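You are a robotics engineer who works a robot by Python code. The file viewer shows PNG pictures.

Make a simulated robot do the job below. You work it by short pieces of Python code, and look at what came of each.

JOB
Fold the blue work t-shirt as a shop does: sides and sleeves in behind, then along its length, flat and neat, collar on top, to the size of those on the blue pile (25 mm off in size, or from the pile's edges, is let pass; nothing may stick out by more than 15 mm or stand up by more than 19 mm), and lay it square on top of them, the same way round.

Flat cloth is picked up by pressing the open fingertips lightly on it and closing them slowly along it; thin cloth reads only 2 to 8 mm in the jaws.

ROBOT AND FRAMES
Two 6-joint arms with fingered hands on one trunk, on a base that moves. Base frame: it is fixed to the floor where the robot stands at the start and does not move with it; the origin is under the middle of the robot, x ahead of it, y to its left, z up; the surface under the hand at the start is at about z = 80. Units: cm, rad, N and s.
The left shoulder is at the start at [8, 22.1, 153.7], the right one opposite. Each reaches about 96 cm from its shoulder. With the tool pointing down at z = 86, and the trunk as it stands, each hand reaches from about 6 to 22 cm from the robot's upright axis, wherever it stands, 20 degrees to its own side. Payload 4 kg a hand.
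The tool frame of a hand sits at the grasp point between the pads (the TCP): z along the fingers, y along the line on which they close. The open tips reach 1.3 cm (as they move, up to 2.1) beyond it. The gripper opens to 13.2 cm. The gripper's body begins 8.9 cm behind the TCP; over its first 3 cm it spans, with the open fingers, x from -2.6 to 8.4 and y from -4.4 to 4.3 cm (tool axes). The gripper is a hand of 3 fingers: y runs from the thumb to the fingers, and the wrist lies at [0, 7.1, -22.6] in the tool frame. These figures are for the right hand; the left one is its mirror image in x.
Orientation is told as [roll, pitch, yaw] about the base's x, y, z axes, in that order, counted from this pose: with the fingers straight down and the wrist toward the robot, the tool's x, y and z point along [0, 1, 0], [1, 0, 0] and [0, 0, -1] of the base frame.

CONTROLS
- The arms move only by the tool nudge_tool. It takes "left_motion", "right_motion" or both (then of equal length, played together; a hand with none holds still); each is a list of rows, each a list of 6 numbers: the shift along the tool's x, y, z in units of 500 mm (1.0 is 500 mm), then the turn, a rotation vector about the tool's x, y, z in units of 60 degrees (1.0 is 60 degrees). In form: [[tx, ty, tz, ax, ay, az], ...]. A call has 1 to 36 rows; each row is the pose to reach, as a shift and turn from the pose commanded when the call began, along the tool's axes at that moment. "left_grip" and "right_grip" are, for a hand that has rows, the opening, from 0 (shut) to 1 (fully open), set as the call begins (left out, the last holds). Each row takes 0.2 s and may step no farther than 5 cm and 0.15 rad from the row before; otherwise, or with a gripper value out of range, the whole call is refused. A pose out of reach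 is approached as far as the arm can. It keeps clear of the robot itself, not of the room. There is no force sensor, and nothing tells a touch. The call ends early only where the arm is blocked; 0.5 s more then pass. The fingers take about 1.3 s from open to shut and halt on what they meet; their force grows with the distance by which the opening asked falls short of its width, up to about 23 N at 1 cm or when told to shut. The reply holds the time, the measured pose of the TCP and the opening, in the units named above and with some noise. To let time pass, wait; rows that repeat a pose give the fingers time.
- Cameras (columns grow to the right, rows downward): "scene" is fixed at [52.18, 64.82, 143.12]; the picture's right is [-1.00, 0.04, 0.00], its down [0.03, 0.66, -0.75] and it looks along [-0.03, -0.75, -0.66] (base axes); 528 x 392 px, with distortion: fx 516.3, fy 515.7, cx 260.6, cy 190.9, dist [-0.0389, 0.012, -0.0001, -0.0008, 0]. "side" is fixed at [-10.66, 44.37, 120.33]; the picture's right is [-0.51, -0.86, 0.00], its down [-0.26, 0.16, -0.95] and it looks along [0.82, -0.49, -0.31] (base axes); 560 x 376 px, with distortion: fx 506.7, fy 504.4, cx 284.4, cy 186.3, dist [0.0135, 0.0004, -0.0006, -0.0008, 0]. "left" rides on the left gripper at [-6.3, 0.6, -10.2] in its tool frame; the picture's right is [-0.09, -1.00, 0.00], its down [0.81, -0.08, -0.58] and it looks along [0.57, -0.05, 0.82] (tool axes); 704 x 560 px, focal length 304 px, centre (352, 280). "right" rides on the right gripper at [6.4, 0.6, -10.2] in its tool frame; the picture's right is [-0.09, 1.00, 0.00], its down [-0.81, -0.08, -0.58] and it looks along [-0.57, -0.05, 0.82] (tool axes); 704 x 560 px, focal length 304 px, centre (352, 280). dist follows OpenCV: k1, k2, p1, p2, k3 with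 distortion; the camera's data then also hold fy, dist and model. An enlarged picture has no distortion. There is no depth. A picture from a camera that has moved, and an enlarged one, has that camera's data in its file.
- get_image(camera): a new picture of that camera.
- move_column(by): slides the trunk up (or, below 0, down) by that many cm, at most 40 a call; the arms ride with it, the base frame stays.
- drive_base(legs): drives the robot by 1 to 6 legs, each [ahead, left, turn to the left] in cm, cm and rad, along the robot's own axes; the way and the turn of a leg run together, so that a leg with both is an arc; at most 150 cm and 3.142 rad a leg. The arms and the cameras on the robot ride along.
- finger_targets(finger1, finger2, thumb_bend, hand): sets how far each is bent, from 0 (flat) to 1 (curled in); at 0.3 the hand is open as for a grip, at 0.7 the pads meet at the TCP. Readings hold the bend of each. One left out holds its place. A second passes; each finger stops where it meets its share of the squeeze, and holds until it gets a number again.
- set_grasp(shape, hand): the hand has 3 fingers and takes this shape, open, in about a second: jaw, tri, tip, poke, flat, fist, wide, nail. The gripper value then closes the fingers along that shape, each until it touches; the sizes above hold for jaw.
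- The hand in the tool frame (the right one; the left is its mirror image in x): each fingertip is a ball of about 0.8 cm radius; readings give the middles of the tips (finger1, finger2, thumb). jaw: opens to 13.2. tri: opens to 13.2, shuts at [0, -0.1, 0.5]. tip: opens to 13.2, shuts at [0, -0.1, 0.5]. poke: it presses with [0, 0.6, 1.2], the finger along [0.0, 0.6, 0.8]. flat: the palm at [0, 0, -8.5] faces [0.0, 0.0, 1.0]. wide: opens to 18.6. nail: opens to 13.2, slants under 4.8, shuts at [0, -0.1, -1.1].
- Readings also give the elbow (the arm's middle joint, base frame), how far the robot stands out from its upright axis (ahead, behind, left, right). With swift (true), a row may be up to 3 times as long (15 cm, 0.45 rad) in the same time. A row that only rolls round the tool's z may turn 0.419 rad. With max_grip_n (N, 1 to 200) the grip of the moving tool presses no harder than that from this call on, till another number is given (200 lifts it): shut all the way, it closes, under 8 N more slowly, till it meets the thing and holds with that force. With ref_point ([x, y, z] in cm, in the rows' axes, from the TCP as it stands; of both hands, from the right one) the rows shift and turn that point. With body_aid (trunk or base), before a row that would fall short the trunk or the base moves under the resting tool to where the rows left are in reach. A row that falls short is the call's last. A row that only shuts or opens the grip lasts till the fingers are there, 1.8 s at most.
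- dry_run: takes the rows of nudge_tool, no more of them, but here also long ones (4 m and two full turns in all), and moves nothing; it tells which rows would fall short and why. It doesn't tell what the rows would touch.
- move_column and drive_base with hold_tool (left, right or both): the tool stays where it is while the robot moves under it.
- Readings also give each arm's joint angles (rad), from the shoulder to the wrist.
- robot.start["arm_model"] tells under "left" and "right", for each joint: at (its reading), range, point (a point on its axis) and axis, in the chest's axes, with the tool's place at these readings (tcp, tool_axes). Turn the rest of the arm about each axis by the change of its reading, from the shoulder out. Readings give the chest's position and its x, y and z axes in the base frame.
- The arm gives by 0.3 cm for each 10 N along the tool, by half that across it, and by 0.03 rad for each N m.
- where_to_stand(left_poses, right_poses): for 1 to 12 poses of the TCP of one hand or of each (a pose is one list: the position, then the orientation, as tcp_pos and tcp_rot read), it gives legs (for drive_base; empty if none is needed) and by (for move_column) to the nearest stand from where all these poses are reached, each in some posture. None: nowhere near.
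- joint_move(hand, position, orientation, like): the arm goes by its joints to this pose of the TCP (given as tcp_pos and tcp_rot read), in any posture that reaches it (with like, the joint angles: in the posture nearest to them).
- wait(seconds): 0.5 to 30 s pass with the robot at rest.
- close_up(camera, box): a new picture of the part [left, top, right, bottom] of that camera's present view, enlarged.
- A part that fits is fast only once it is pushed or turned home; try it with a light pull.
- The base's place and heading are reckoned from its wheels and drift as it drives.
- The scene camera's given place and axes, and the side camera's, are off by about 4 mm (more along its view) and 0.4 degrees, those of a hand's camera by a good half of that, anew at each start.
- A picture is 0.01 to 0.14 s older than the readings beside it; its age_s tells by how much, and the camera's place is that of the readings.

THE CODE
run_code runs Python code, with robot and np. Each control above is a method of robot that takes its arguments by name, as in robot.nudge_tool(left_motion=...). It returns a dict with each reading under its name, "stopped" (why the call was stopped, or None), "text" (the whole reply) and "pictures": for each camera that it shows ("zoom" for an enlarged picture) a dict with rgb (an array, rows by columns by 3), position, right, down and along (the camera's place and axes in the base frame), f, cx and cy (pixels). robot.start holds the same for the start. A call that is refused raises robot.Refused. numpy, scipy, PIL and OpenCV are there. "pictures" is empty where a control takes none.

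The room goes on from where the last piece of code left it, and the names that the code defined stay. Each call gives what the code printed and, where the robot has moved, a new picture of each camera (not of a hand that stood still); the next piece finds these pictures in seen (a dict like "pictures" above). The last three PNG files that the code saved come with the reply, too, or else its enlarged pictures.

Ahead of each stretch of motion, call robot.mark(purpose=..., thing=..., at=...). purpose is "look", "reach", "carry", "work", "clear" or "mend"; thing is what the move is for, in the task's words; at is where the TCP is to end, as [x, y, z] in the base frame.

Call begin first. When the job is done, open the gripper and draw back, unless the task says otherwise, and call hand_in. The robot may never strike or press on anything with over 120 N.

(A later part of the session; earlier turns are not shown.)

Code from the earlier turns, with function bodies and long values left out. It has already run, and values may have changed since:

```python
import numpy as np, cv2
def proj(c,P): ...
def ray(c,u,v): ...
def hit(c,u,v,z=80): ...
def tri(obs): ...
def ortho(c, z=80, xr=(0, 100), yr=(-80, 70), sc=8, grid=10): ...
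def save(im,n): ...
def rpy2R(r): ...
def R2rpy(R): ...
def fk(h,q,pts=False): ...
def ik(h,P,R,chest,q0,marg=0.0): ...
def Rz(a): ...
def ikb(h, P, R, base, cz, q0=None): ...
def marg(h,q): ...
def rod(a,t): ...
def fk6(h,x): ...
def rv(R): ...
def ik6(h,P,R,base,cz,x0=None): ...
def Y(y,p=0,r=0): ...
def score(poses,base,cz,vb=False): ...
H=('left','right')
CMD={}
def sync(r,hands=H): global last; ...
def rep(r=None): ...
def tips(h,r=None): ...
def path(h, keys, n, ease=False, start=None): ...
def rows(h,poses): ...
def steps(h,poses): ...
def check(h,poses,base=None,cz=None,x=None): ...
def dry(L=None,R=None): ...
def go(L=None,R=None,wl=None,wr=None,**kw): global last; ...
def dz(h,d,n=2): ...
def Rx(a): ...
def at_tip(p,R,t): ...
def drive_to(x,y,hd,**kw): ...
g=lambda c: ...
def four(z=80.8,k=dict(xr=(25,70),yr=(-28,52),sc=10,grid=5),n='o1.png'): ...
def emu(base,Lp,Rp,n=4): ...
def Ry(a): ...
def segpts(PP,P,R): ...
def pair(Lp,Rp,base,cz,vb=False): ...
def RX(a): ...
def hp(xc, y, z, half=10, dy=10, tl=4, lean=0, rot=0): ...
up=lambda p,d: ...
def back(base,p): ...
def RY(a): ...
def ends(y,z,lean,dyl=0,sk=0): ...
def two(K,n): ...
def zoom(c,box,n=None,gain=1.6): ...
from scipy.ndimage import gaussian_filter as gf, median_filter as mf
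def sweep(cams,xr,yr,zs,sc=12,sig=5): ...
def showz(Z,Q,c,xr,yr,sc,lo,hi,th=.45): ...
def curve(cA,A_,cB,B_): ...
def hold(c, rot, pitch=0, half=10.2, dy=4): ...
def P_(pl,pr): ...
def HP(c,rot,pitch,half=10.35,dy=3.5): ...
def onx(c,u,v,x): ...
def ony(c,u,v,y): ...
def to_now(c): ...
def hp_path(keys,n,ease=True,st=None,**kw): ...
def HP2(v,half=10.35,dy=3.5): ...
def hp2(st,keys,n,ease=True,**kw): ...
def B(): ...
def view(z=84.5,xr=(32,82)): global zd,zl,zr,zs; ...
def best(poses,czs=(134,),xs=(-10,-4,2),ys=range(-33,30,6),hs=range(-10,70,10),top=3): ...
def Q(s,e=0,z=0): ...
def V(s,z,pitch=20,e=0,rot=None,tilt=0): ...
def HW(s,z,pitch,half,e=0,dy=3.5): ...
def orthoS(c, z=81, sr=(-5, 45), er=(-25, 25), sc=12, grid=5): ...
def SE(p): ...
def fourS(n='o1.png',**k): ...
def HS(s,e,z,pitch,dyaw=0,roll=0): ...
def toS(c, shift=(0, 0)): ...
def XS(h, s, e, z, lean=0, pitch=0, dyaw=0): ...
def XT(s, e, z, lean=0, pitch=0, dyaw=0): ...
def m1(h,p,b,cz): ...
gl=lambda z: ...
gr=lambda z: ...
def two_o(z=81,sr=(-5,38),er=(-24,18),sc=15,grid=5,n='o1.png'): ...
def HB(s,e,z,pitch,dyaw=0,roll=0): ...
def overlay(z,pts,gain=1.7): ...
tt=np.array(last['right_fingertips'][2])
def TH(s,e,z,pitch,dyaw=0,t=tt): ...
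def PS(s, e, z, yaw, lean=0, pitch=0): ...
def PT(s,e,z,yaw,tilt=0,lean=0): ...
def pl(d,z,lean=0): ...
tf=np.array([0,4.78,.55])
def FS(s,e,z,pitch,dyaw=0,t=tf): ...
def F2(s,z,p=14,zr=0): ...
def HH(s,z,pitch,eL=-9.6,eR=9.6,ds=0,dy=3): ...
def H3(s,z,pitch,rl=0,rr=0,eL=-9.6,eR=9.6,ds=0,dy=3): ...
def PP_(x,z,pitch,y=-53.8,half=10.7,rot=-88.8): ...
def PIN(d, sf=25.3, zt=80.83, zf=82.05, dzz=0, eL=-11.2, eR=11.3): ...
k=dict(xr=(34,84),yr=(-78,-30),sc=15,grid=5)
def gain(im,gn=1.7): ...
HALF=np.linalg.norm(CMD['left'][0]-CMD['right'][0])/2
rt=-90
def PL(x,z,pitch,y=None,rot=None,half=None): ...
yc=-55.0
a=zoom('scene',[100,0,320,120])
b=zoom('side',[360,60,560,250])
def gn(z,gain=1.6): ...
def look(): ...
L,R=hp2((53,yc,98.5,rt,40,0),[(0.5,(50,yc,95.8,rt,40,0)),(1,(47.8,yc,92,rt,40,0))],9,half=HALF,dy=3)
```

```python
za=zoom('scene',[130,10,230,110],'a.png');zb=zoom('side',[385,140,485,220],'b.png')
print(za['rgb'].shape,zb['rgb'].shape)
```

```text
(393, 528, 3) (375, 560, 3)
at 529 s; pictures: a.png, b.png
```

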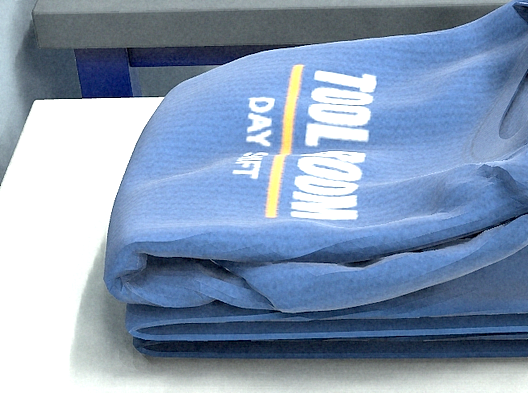

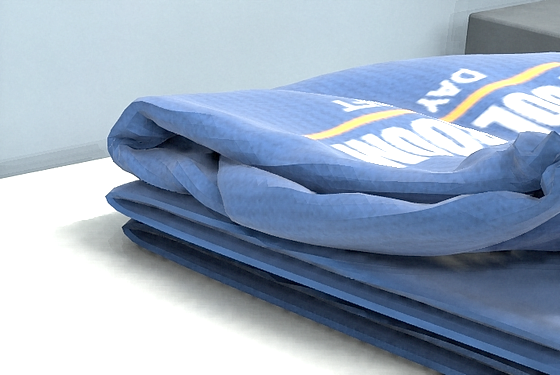

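```python
for n,a_,b_ in [('pile corner',(128,333),(106,197)),('lower corner',(133,343),(122,228)),('nose extreme',(106,283),(108,146)),('nose top',(124,248),(133,100)),('tube',(245,278),(218,160))]:
    p,e=tri([(za,*a_),(zb,*b_)]);print(n,p.round(1),np.round(e,2))
zl=zoom('left',[440,90,580,230],'a.png',2.0);zr=zoom('right',[150,80,290,220],'b.png',2.0)
```

```text
pile corner [ 74.1 -37.4  84. ] [0.31 0.31]
lower corner [ 74.3 -39.   82.2] [0.12 0.12]
nose extreme [ 75.1 -38.4  86.5] [0.11 0.11]
nose top [ 73.7 -38.3  89. ] [0.39 0.39]
tube [ 67.  -37.5  87.6] [0.52 0.52]
at 529 s; pictures: a.png, b.png
```

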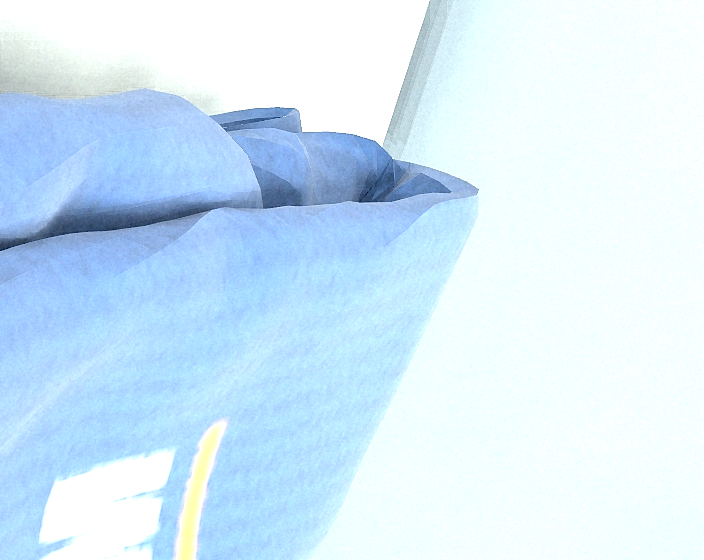

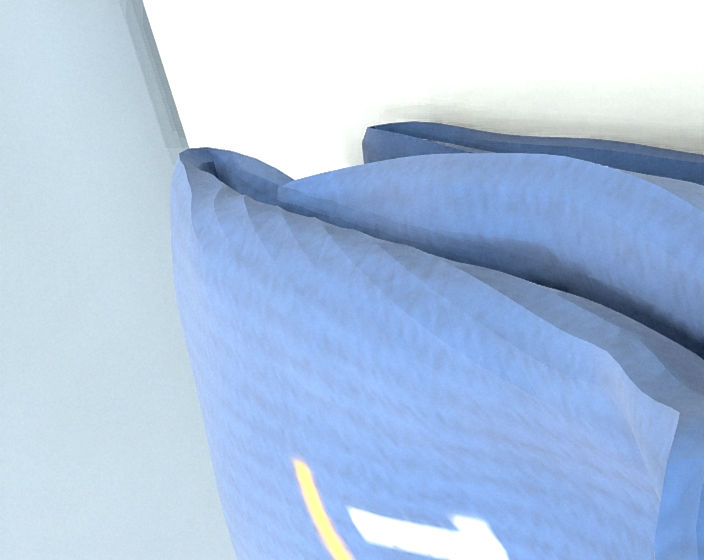

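```python
robot.mark(purpose='carry',thing='blue work t-shirt',at=[45.8,-55,86.3])
L,R=hp2((47.8,yc,92,rt,40,0),[(0.5,(46.4,yc,89.4,rt,40,0)),(1,(45.8,yc,86.4,rt,39,0))],8,half=HALF,dy=3)
print(steps('left',L),steps('right',R))
go(L,R);rep();look()
save(np.hstack([ortho(g('left'),z=85,**k),ortho(g('right'),z=85,**k)]),'b.png')
```

```text
(np.float64(1.0), np.float64(0.006)) (np.float64(1.0), np.float64(0.006))
t 531.4 stopped None base [2.82, -24.57, -0.22] chest [3.05, -24.93, 154.06]
left [45.75, -43.73, 86.41] [ -2.2  39.1 176.2] cmd [ 45.8  -43.62  86.4 ] w 0.53 tips [[-1.25, 0.7, 0.38], [1.2, 0.62, 0.43], [-0.04, -0.75, 0.2]] q [-1.09  0.18  0.93 -1.53 -1.22 -1.18]
right [45.78, -66.53, 86.45] [   2.4   39.1 -176.2] cmd [ 45.8  -66.38  86.4 ] w 1.23 tips [[1.2, 0.98, 0.37], [-1.22, 1.05, 0.43], [-0.06, -0.93, 0.11]] q [ 0.53 -0.17  1.34  1.71 -0.78  1.15]
at 532 s; pictures: scene, right, left, side, a.png, b.png
```

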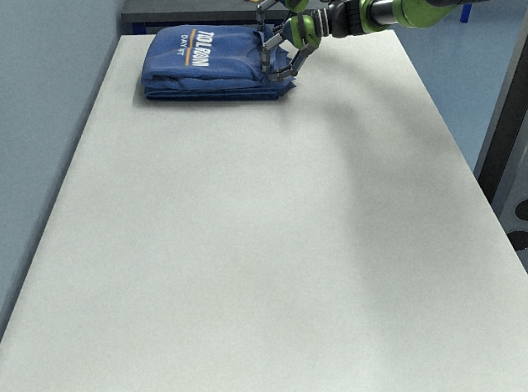

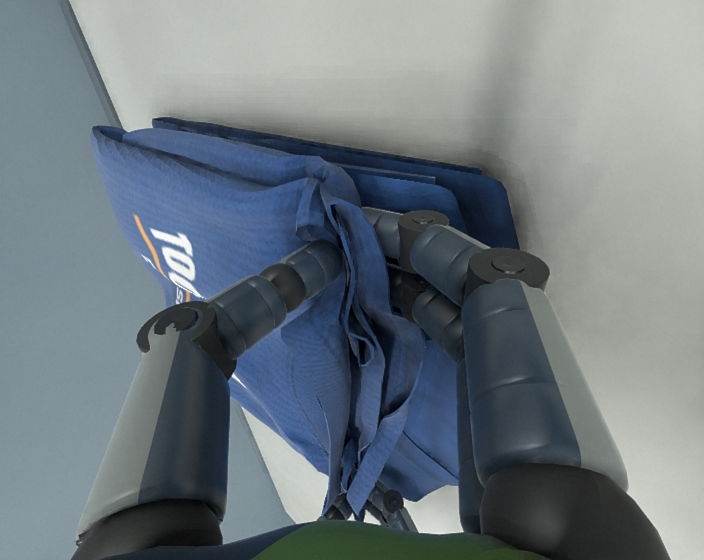

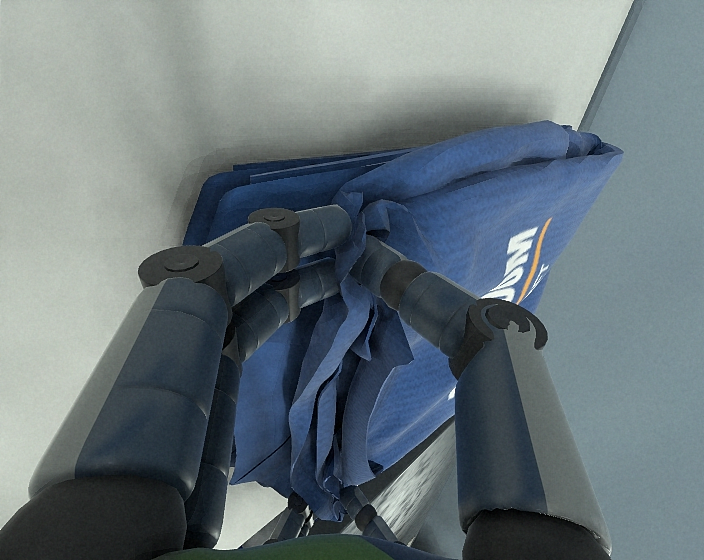

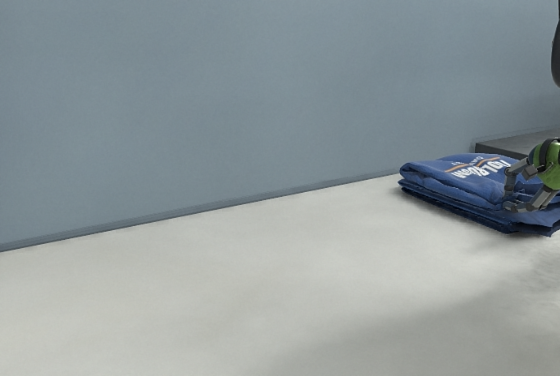

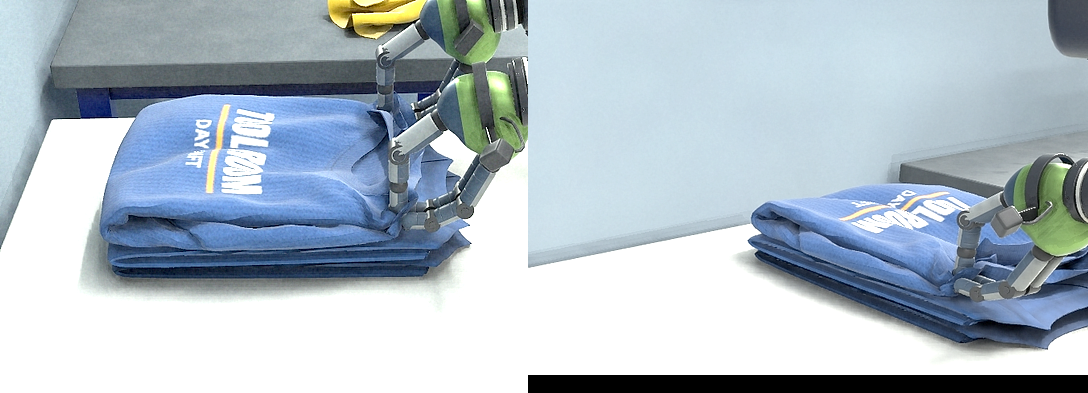

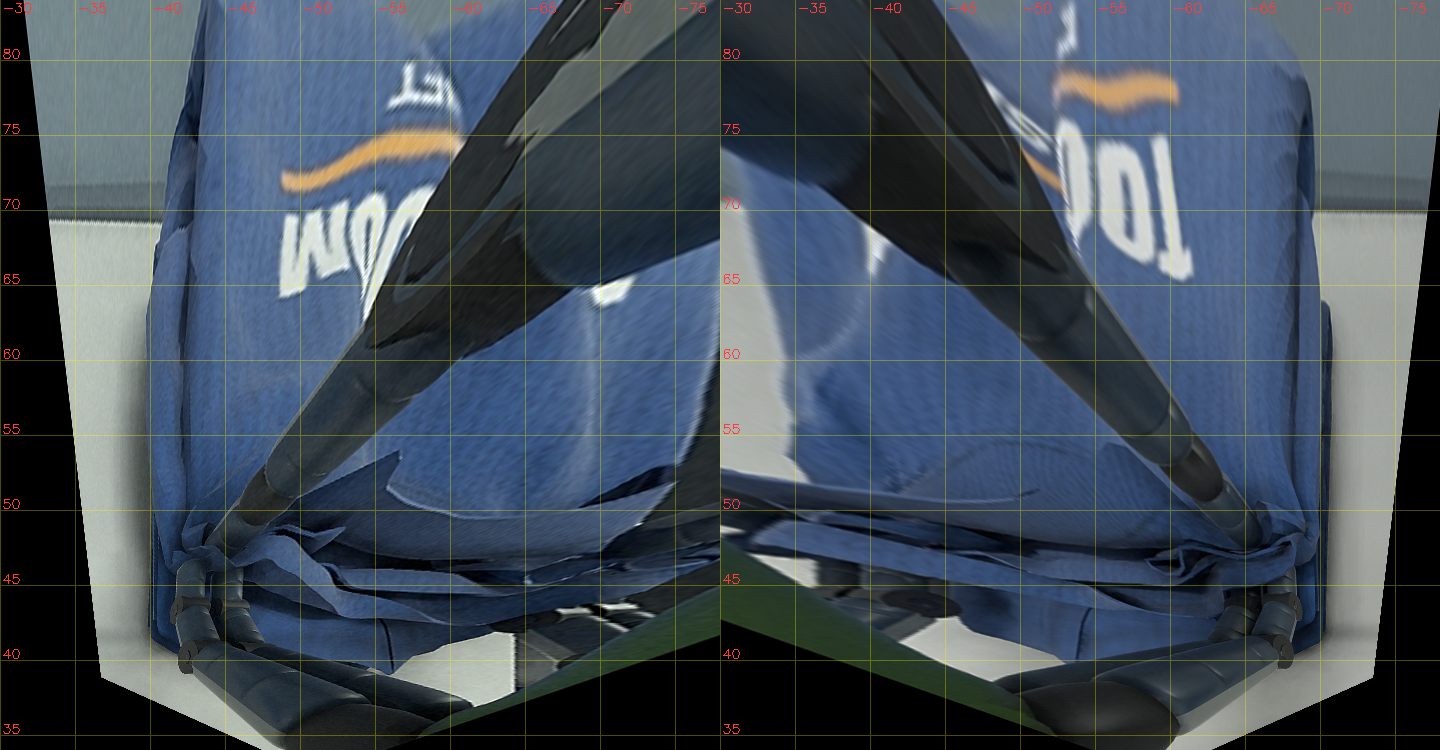

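```python
za=zoom('scene',[135,12,255,102],'a.png');zb=zoom('side',[390,140,520,227],'b.png')
```

```text
at 532 s; pictures: a.png, b.png
```

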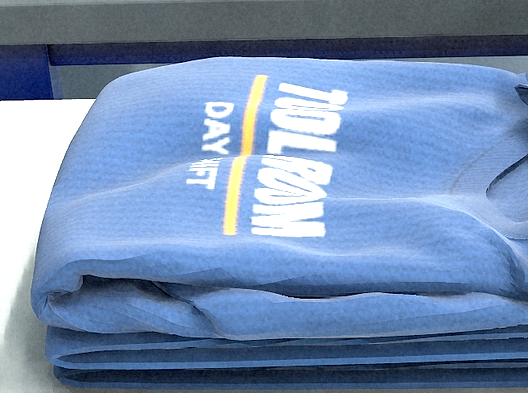

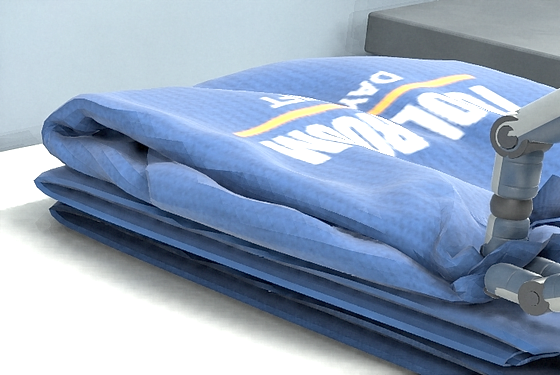

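```python
for n,a_,b_ in [('pile corner',(48,362),(35,181)),('nose extreme',(32,300),(43,132)),('nose top',(68,262),(80,95)),('line L',(229,235),(236,134)),('line R',(261,75),(473,77)),('D',(218,106),(385,76)),('T of SHIFT',(200,184),(272,100)),('M top',(325,236),(318,164)),('line valley',(243,157),(372,113))]:
    p,e=tri([(za,*a_),(zb,*b_)]);print(n,p.round(1),np.round(e,2))
zl=zoom('left',[400,90,660,350],'a.png',2.0);zr=zoom('right',[70,80,330,340],'b.png',2.0)
```

```text
pile corner [ 74.1 -37.4  84. ] [0.34 0.34]
nose extreme [ 74.7 -38.5  86.7] [0.09 0.09]
nose top [ 72.5 -38.7  89.1] [0.39 0.39]
line L [ 64.7 -42.3  88.4] [0.26 0.26]
line R [ 64.  -60.3  89.2] [0.22 0.22]
D [ 66.1 -55.6  89.5] [0.19 0.19]
T of SHIFT [ 66.5 -46.9  89.1] [0.31 0.31]
M top [ 59.7 -42.8  88. ] [0.26 0.26]
line valley [ 64.6 -52.8  87.9] [0.39 0.39]
at 532 s; pictures: a.png, b.png
```

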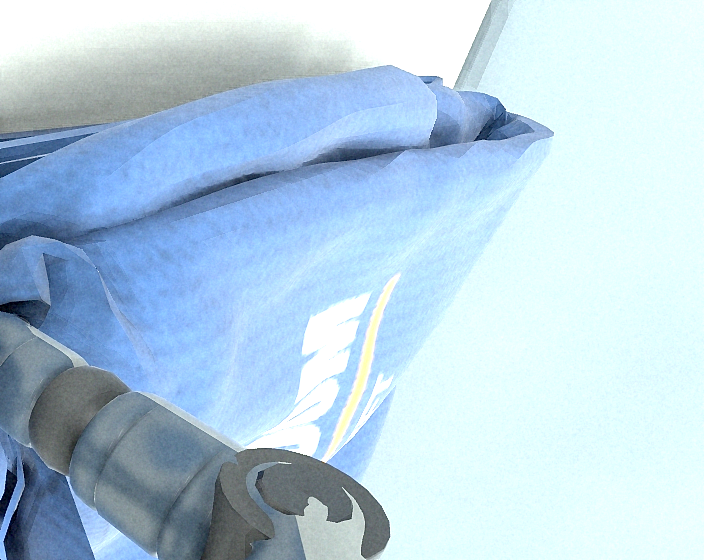

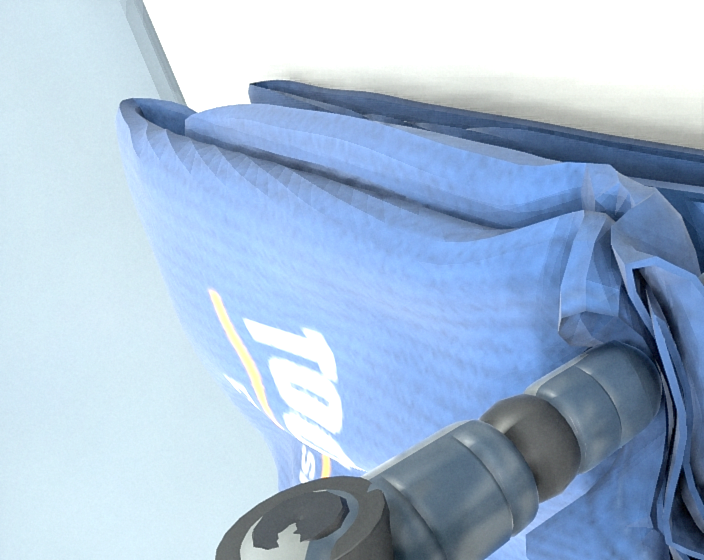

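```python
import time
robot.mark(purpose='clear',thing='blue work t-shirt',at=[41.5,-55,86.2])
for h in H:
    r=robot.finger_targets(finger1=.69,finger2=.69,thumb_bend=.52,hand=h)
last=r
L,R=hp2((45.8,yc,86.4,rt,39,0),[(1,(42.0,yc,86.0,rt,34,0))],6,half=HALF,dy=3)
print(steps('left',L),steps('right',R))
go(L,R);rep();look()
for h in H: print(tips(h).round(1))
```

```text
(np.float64(0.84), np.float64(0.019)) (np.float64(0.84), np.float64(0.019))
t 535.8 stopped None base [2.82, -24.57, -0.22] chest [3.04, -24.93, 154.06]
left [41.98, -43.69, 85.99] [ -2.3  34.1 176.1] cmd [ 42.   -43.62  86.  ] w 3.45 tips [[-1.3, 0.87, 0.49], [1.15, 0.92, 0.48], [0.06, -3.86, 0.38]] q [-1.15  0.14  1.03 -1.4  -1.25 -1.27]
right [41.94, -66.51, 85.94] [   1.9   34.1 -176.5] cmd [ 42.   -66.38  86.  ] w 3.5 tips [[1.22, 1.03, 0.45], [-1.2, 1.0, 0.53], [-0.06, -3.91, 0.39]] q [ 0.61 -0.23  1.43  1.54 -0.81  1.29]
[[ 41.6 -42.3  85.1]
 [ 41.4 -44.8  85. ]
 [ 45.4 -44.   87.8]]
[[ 41.4 -67.8  85. ]
 [ 41.4 -65.4  84.9]
 [ 45.4 -66.3  87.8]]
at 536 s; pictures: scene, right, left, side, a.png
```

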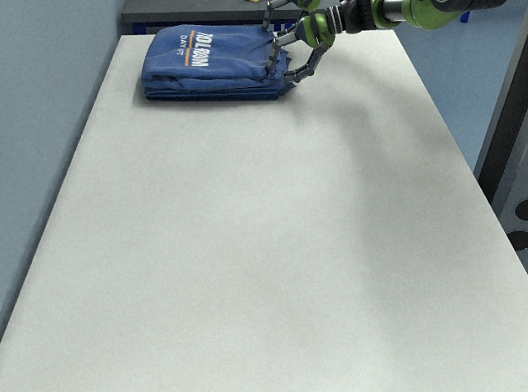

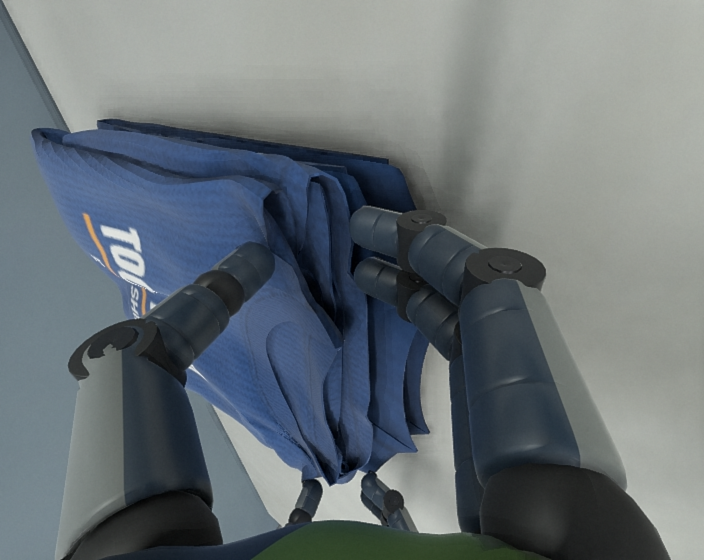

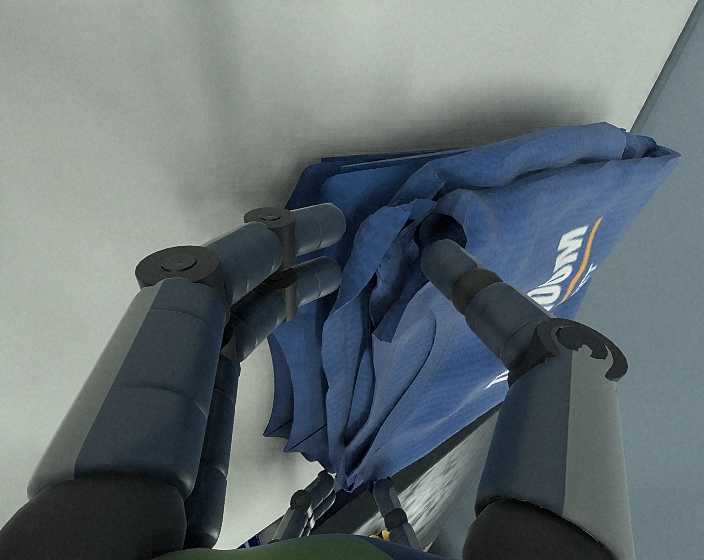

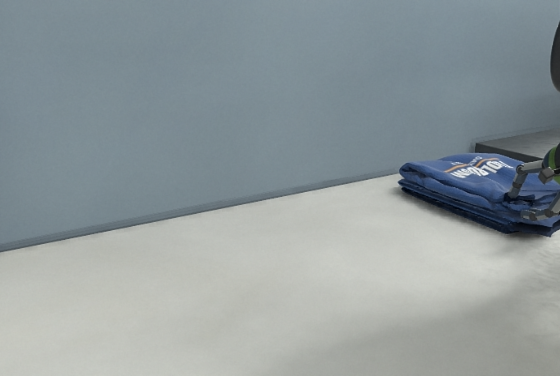

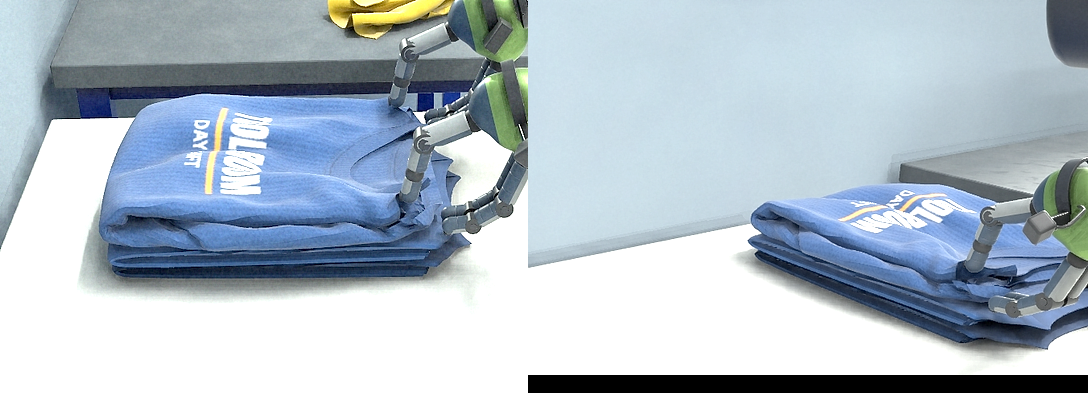

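```python
zl=zoom('left',[260,130,560,500],'a.png',2.0);zr=zoom('right',[150,110,450,490],'b.png',2.0)
za=zoom('scene',[200,12,310,102],'c.png')
```

```text
at 536 s; pictures: a.png, b.png, c.png
```

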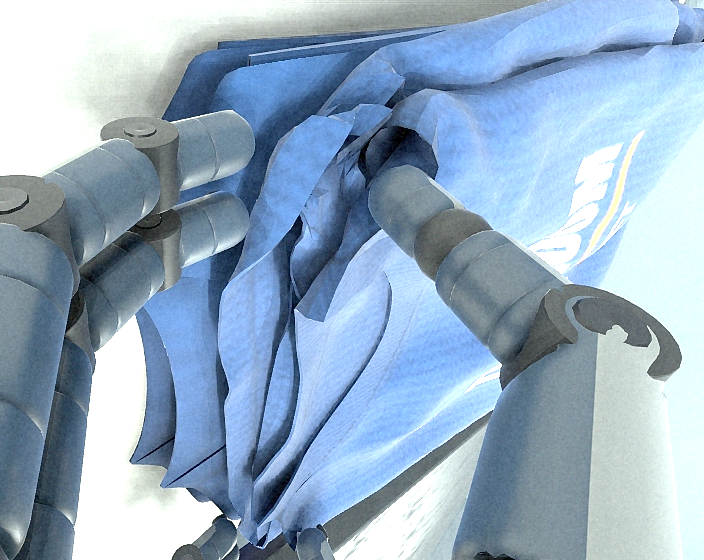

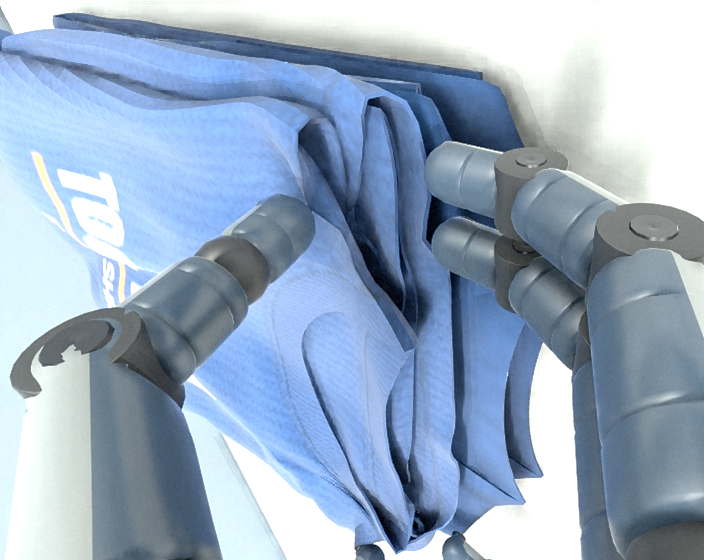

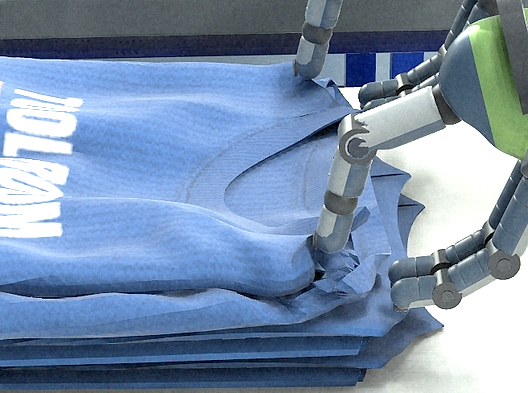

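```python
N0=np.array([0.,-55,0]);ROT=-90;dv=np.array([1.,0,0]);ev=np.array([0,-1.,0])
print(tf,tt)
print(HS(50,0,100,15)[1].round(2),CMD['left'][1].round(2))
robot.mark(purpose='reach',thing='blue work t-shirt',at=[50,-55,102])
L,R=hp2((42,yc,86,rt,34,0),[(.35,(41.5,yc,91,rt,30,0)),(1,(52,yc,102,rt,15,0))],10,half=HALF,dy=3)
print(steps('left',L),steps('right',R))
print(check('left',L,B()),check('right',R,B()))
```

```text
[0.   4.78 0.55] [ 0.02 -5.46  0.43]
[[ 0.   -0.97  0.26]
 [-1.   -0.    0.  ]
 [ 0.   -0.26 -0.97]] [[-0.04 -0.83  0.56]
 [-1.    0.05  0.  ]
 [-0.03 -0.56 -0.83]]
(np.float64(3.13), np.float64(0.052)) (np.float64(3.13), np.float64(0.052))
left steps (np.float64(3.13), np.float64(0.052)) err 0.00 margin 0.71 elbow z 117 wrist x 39
right steps (np.float64(3.13), np.float64(0.052)) err 0.01 margin 0.51 elbow z 116 wrist x 39
[[  0.     0.71 117.3   23.45]
 [  0.     0.71 117.15  23.46]
 [  0.     0.72 116.99  23.7 ]
 [  0.     0.73 116.87  24.17]
 [  0.     0.73 116.81  25.51]
 [  0.     0.75 116.85  28.02]
 [  0.     0.76 117.    31.25]
 [  0.     0.77 117.27  34.59]
 [  0.     0.76 117.62  37.43]
 [  0.     0.76 117.91  39.34]] [[  0.     0.9  116.82  23.45]
 [  0.     0.88 116.91  23.47]
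 [  0.     0.87 117.02  23.7 ]
 [  0.     0.85 117.1   24.18]
 [  0.     0.8  117.06  25.52]
 [  0.     0.74 116.82  28.02]
 [  0.01   0.71 116.54  31.26]
 [  0.01   0.67 116.4   34.6 ]
 [  0.     0.56 116.46  37.45]
 [  0.     0.51 116.61  39.35]]
at 536 s; pictures: none, as the robot has not moved
```

```python
go(L[:4],R[:4]);go(L[4:],R[4:],wl=11,wr=11);rep();look()
save(np.hstack([ortho(g('left'),z=86,**k),ortho(g('right'),z=86,**k)]),'b.png')
```

```text
t 538.8 stopped None base [2.82, -24.57, -0.22] chest [3.18, -24.97, 154.06]
left [51.95, -43.75, 102.04] [ -1.1  15.  176.7] cmd [ 52.   -43.62 102.  ] w 11.04 tips [[-1.17, 6.29, 0.52], [1.21, 6.32, 0.52], [0.03, -6.41, 0.46]] q [-0.8   0.19  1.61 -0.8  -1.25 -2.15]
right [51.93, -66.51, 101.96] [   0.7   15.  -176.9] cmd [ 52.   -66.38 102.  ] w 11.11 tips [[1.14, 6.23, 0.54], [-1.16, 6.3, 0.62], [-0.07, -6.45, 0.33]] q [ 0.3   0.01  1.83  0.53 -1.02  2.49]
at 539 s; pictures: scene, right, left, side, a.png, b.png
```

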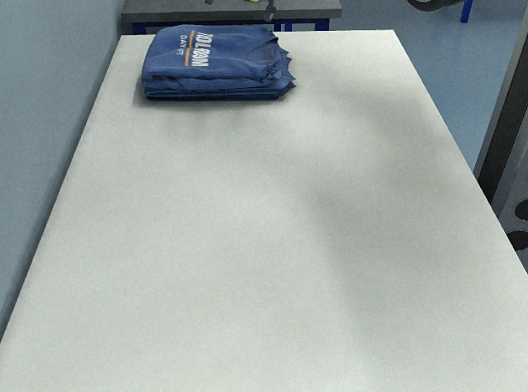

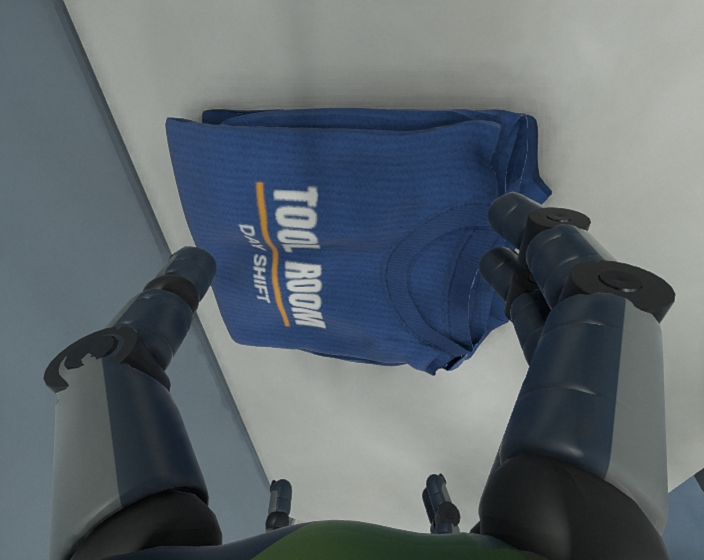

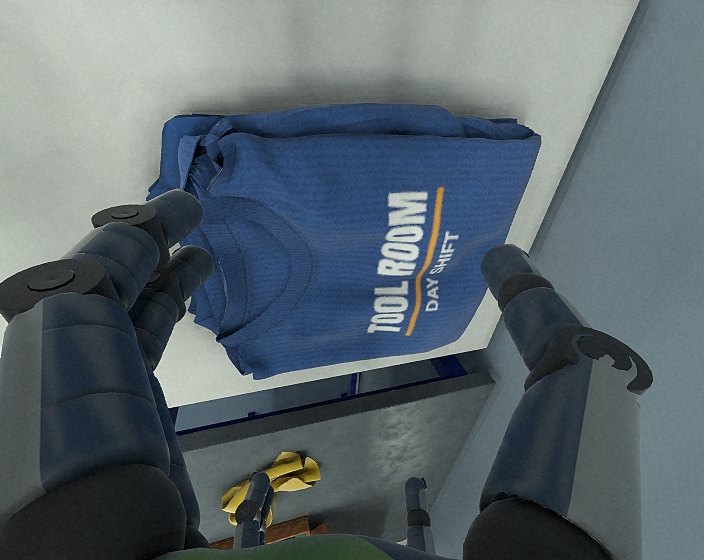

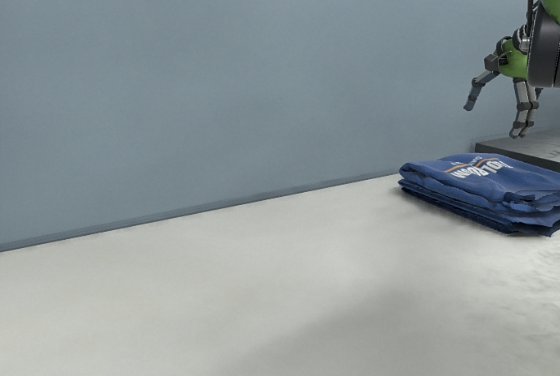

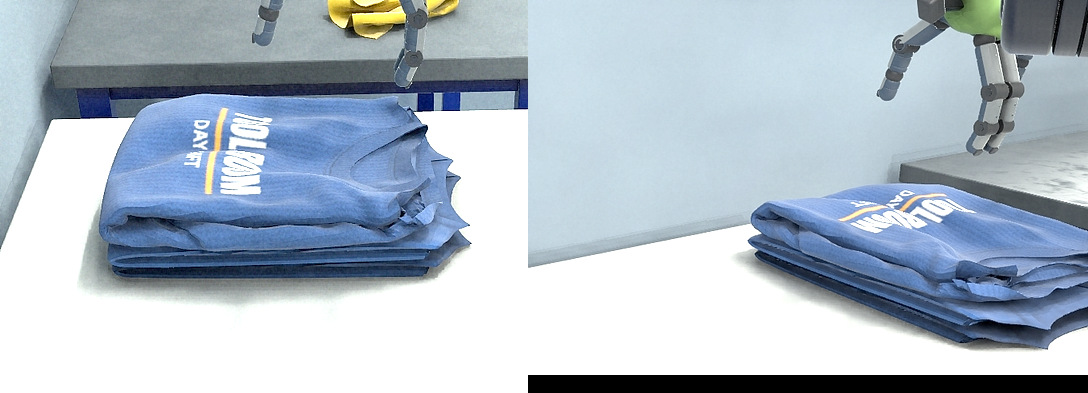

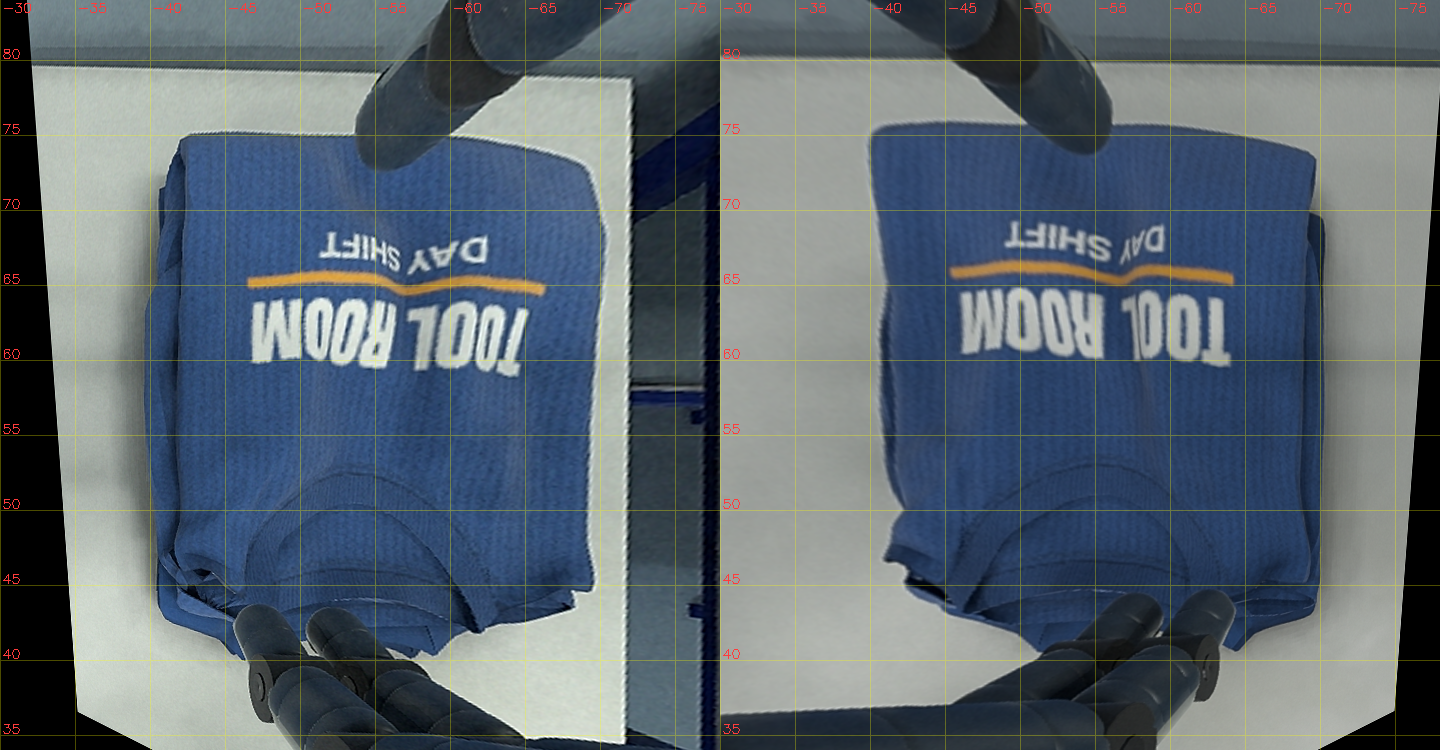

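```python
zl=zoom('left',[140,90,560,390],'a.png',2.0);zr=zoom('right',[150,90,570,390],'b.png',2.0)
zl2=zoom('left',[150,100,290,220],'c.png',2.2)
```

```text
at 539 s; pictures: a.png, b.png, c.png
```

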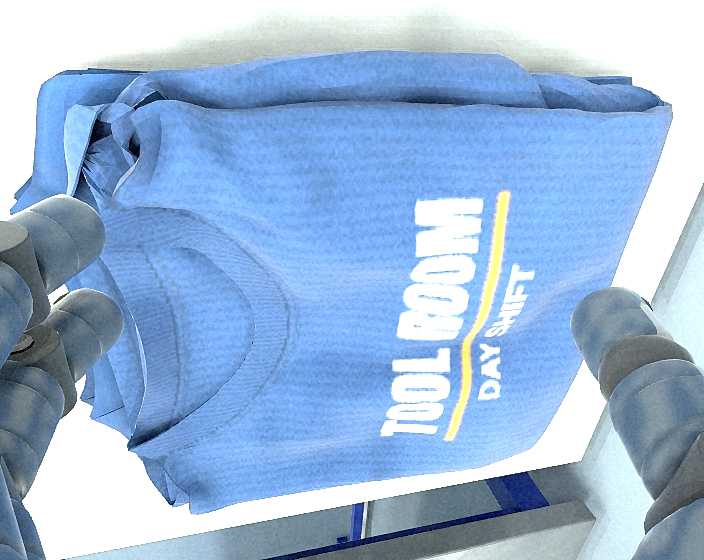

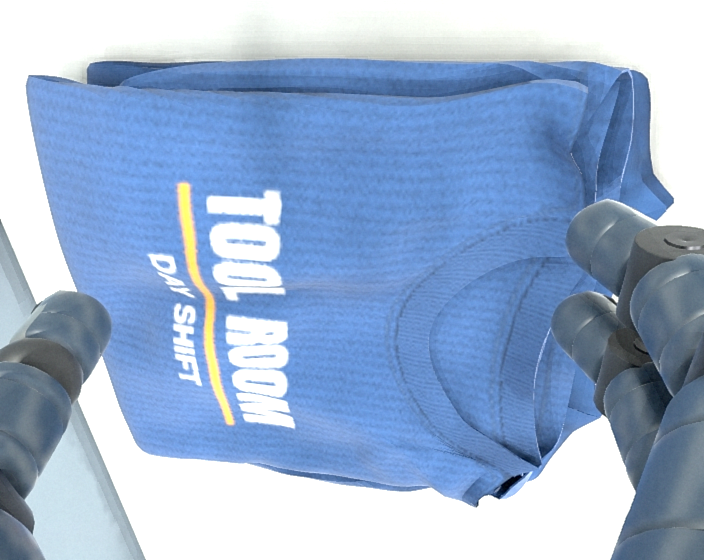

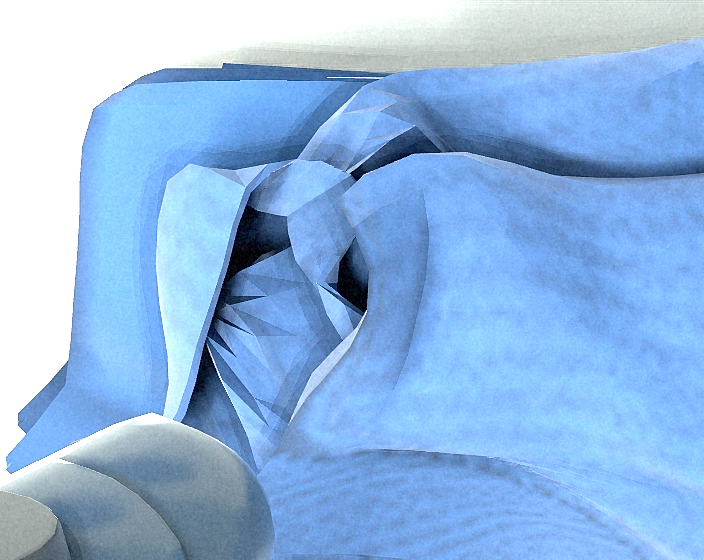

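```python
cl,cr=g('left'),g('right')
xr_,yr_=(38,78),(-72,-38)
Z,Qq=sweep([cl,cr],xr_,yr_,np.arange(83,91,.1),sc=18,sig=9)
save(showz(Z,Qq,cl,xr_,yr_,18,83,91,th=.3),'a.png')
for n,a_,b_ in [('line L',(504,192),(229,424)),('line R',(450,440),(184,184)),('M top',(417,201),(294,427)),('T top',(383,434),(280,191)),('neck front',(255,325),(430,345)),('collar tip R',(130,446),(590,262))]:
    p,e=tri([(zl,*a_),(zr,*b_)]);print(n,p.round(1),np.round(e,2))
```

```text
line L [ 65.  -46.3  86.8] [0.3 0.3]
line R [ 64.1 -64.7  87.6] [0.17 0.17]
M top [ 60.  -46.7  86.4] [0.25 0.25]
T top [ 59.2 -64.1  86.4] [0.17 0.17]
neck front [ 50.8 -54.3  85. ] [0.2 0.2]
collar tip R [ 42.8 -61.2  86.4] [0.63 0.63]
at 539 s; pictures: a.png
```

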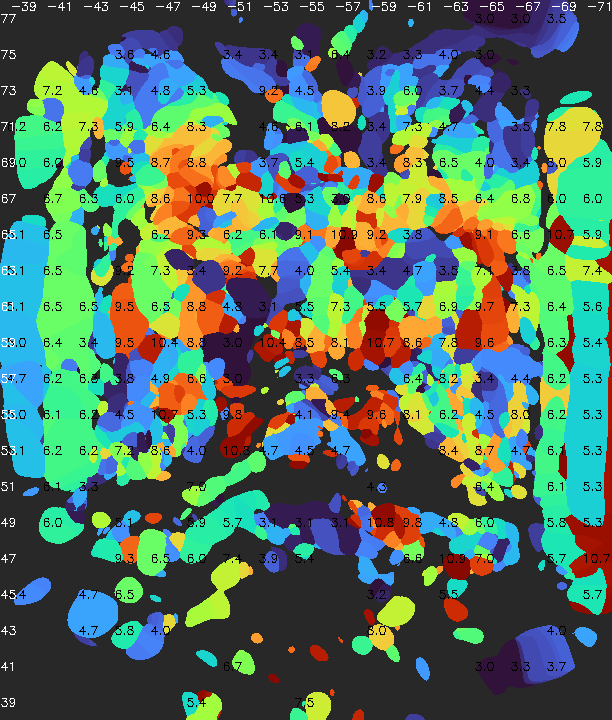

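```python
def shifted(c,d):
    c=dict(c);c['position']=np.array(c['position'])+d;return c
def hires(cam,box):
    return robot.close_up(camera=cam,box=box)['pictures']['zoom']
def sweep2(cams,xr,yr,zs,sc=12,sig=5,s1=.8,s2=5):
    SS=[]
    for z in zs:
        I=[]
        for c in cams:
            o=ortho(c,z=z,xr=xr,yr=yr,sc=sc,grid=0).astype(float);v=np.log(o.sum(2)+20)
            ok=(o.sum(2)>10);v=gf(v,s1)-gf(v,s2);I.append(v*ok)
        a_,b_=I;SS.append(gf(a_*b_,sig)/np.sqrt(gf(a_*a_,sig)*gf(b_*b_,sig)+1e-10))
    SS=np.array(SS);return np.array(zs)[SS.argmax(0)],SS.max(0)
for dx in [-.9,-.75,-.6,-.45,-.3]:
    Z,Qq=sweep2([zl,shifted(zr,[dx,0,0])],(45,72),(-66,-44),np.arange(84,90,.15),sc=10,sig=6)
    print(dx,Qq.mean().round(3),Qq[60:130].mean().round(3),Qq[160:].mean().round(3))
```

```text
-0.9 0.489 0.603 0.415
-0.75 0.55 0.704 0.456
-0.6 0.614 0.772 0.534
-0.45 0.557 0.723 0.489
-0.3 0.482 0.626 0.429
at 539 s; pictures: none, as the robot has not moved
```

```python
Z,Qq=sweep2([zl,shifted(zr,[-.6,0,0])],xr_,yr_,np.arange(83,90.5,.1),sc=20,sig=14,s1=1.5,s2=9)
save(showz(Z,Qq,cl,xr_,yr_,20,83,90,th=.4),'a.png')
```

```text
at 539 s; pictures: a.png
```

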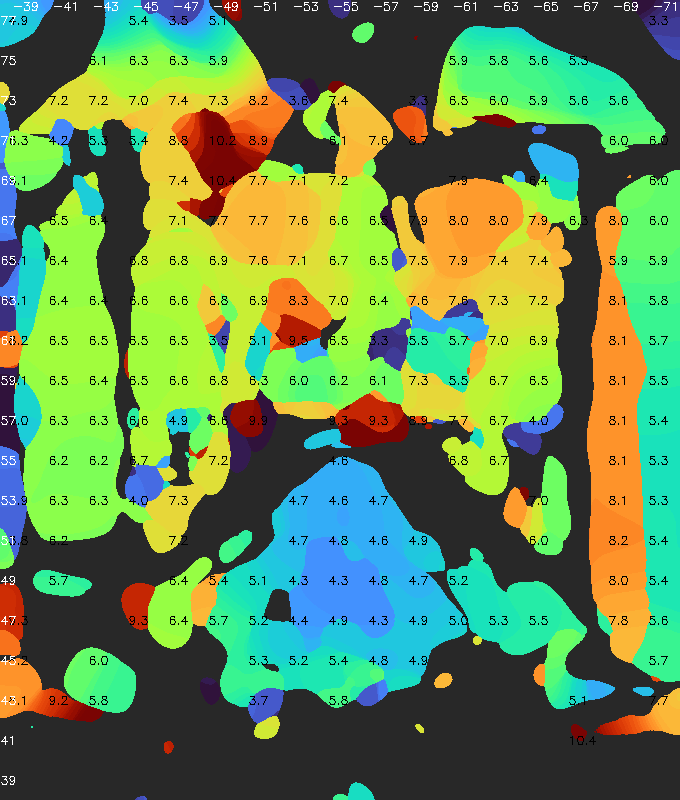

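```python
kk=dict(xr=(38,52),yr=(-72,-38),sc=36,grid=2)
A1=hires('left',[140,95,300,390]);A2=hires('right',[420,95,570,390])
def gain(im,t=165):
    m=(im[...,2]>1.3*im[...,0].astype(float))&(im.max(2)>0)
    return (255*np.clip(im/255.*(t/max(np.percentile(im[m][:,2],50),1)),0,1)).astype(np.uint8)
save(np.vstack([gain(ortho(A1,z=85.3,**kk)),gain(ortho(shifted(A2,[-.6,0,0]),z=85.3,**kk))]),'a.png')
za=zoom('scene',[235,15,305,100],'b.png');zb=zoom('side',[470,170,560,235],'c.png')
```

```text
at 539 s; pictures: a.png, b.png, c.png
```

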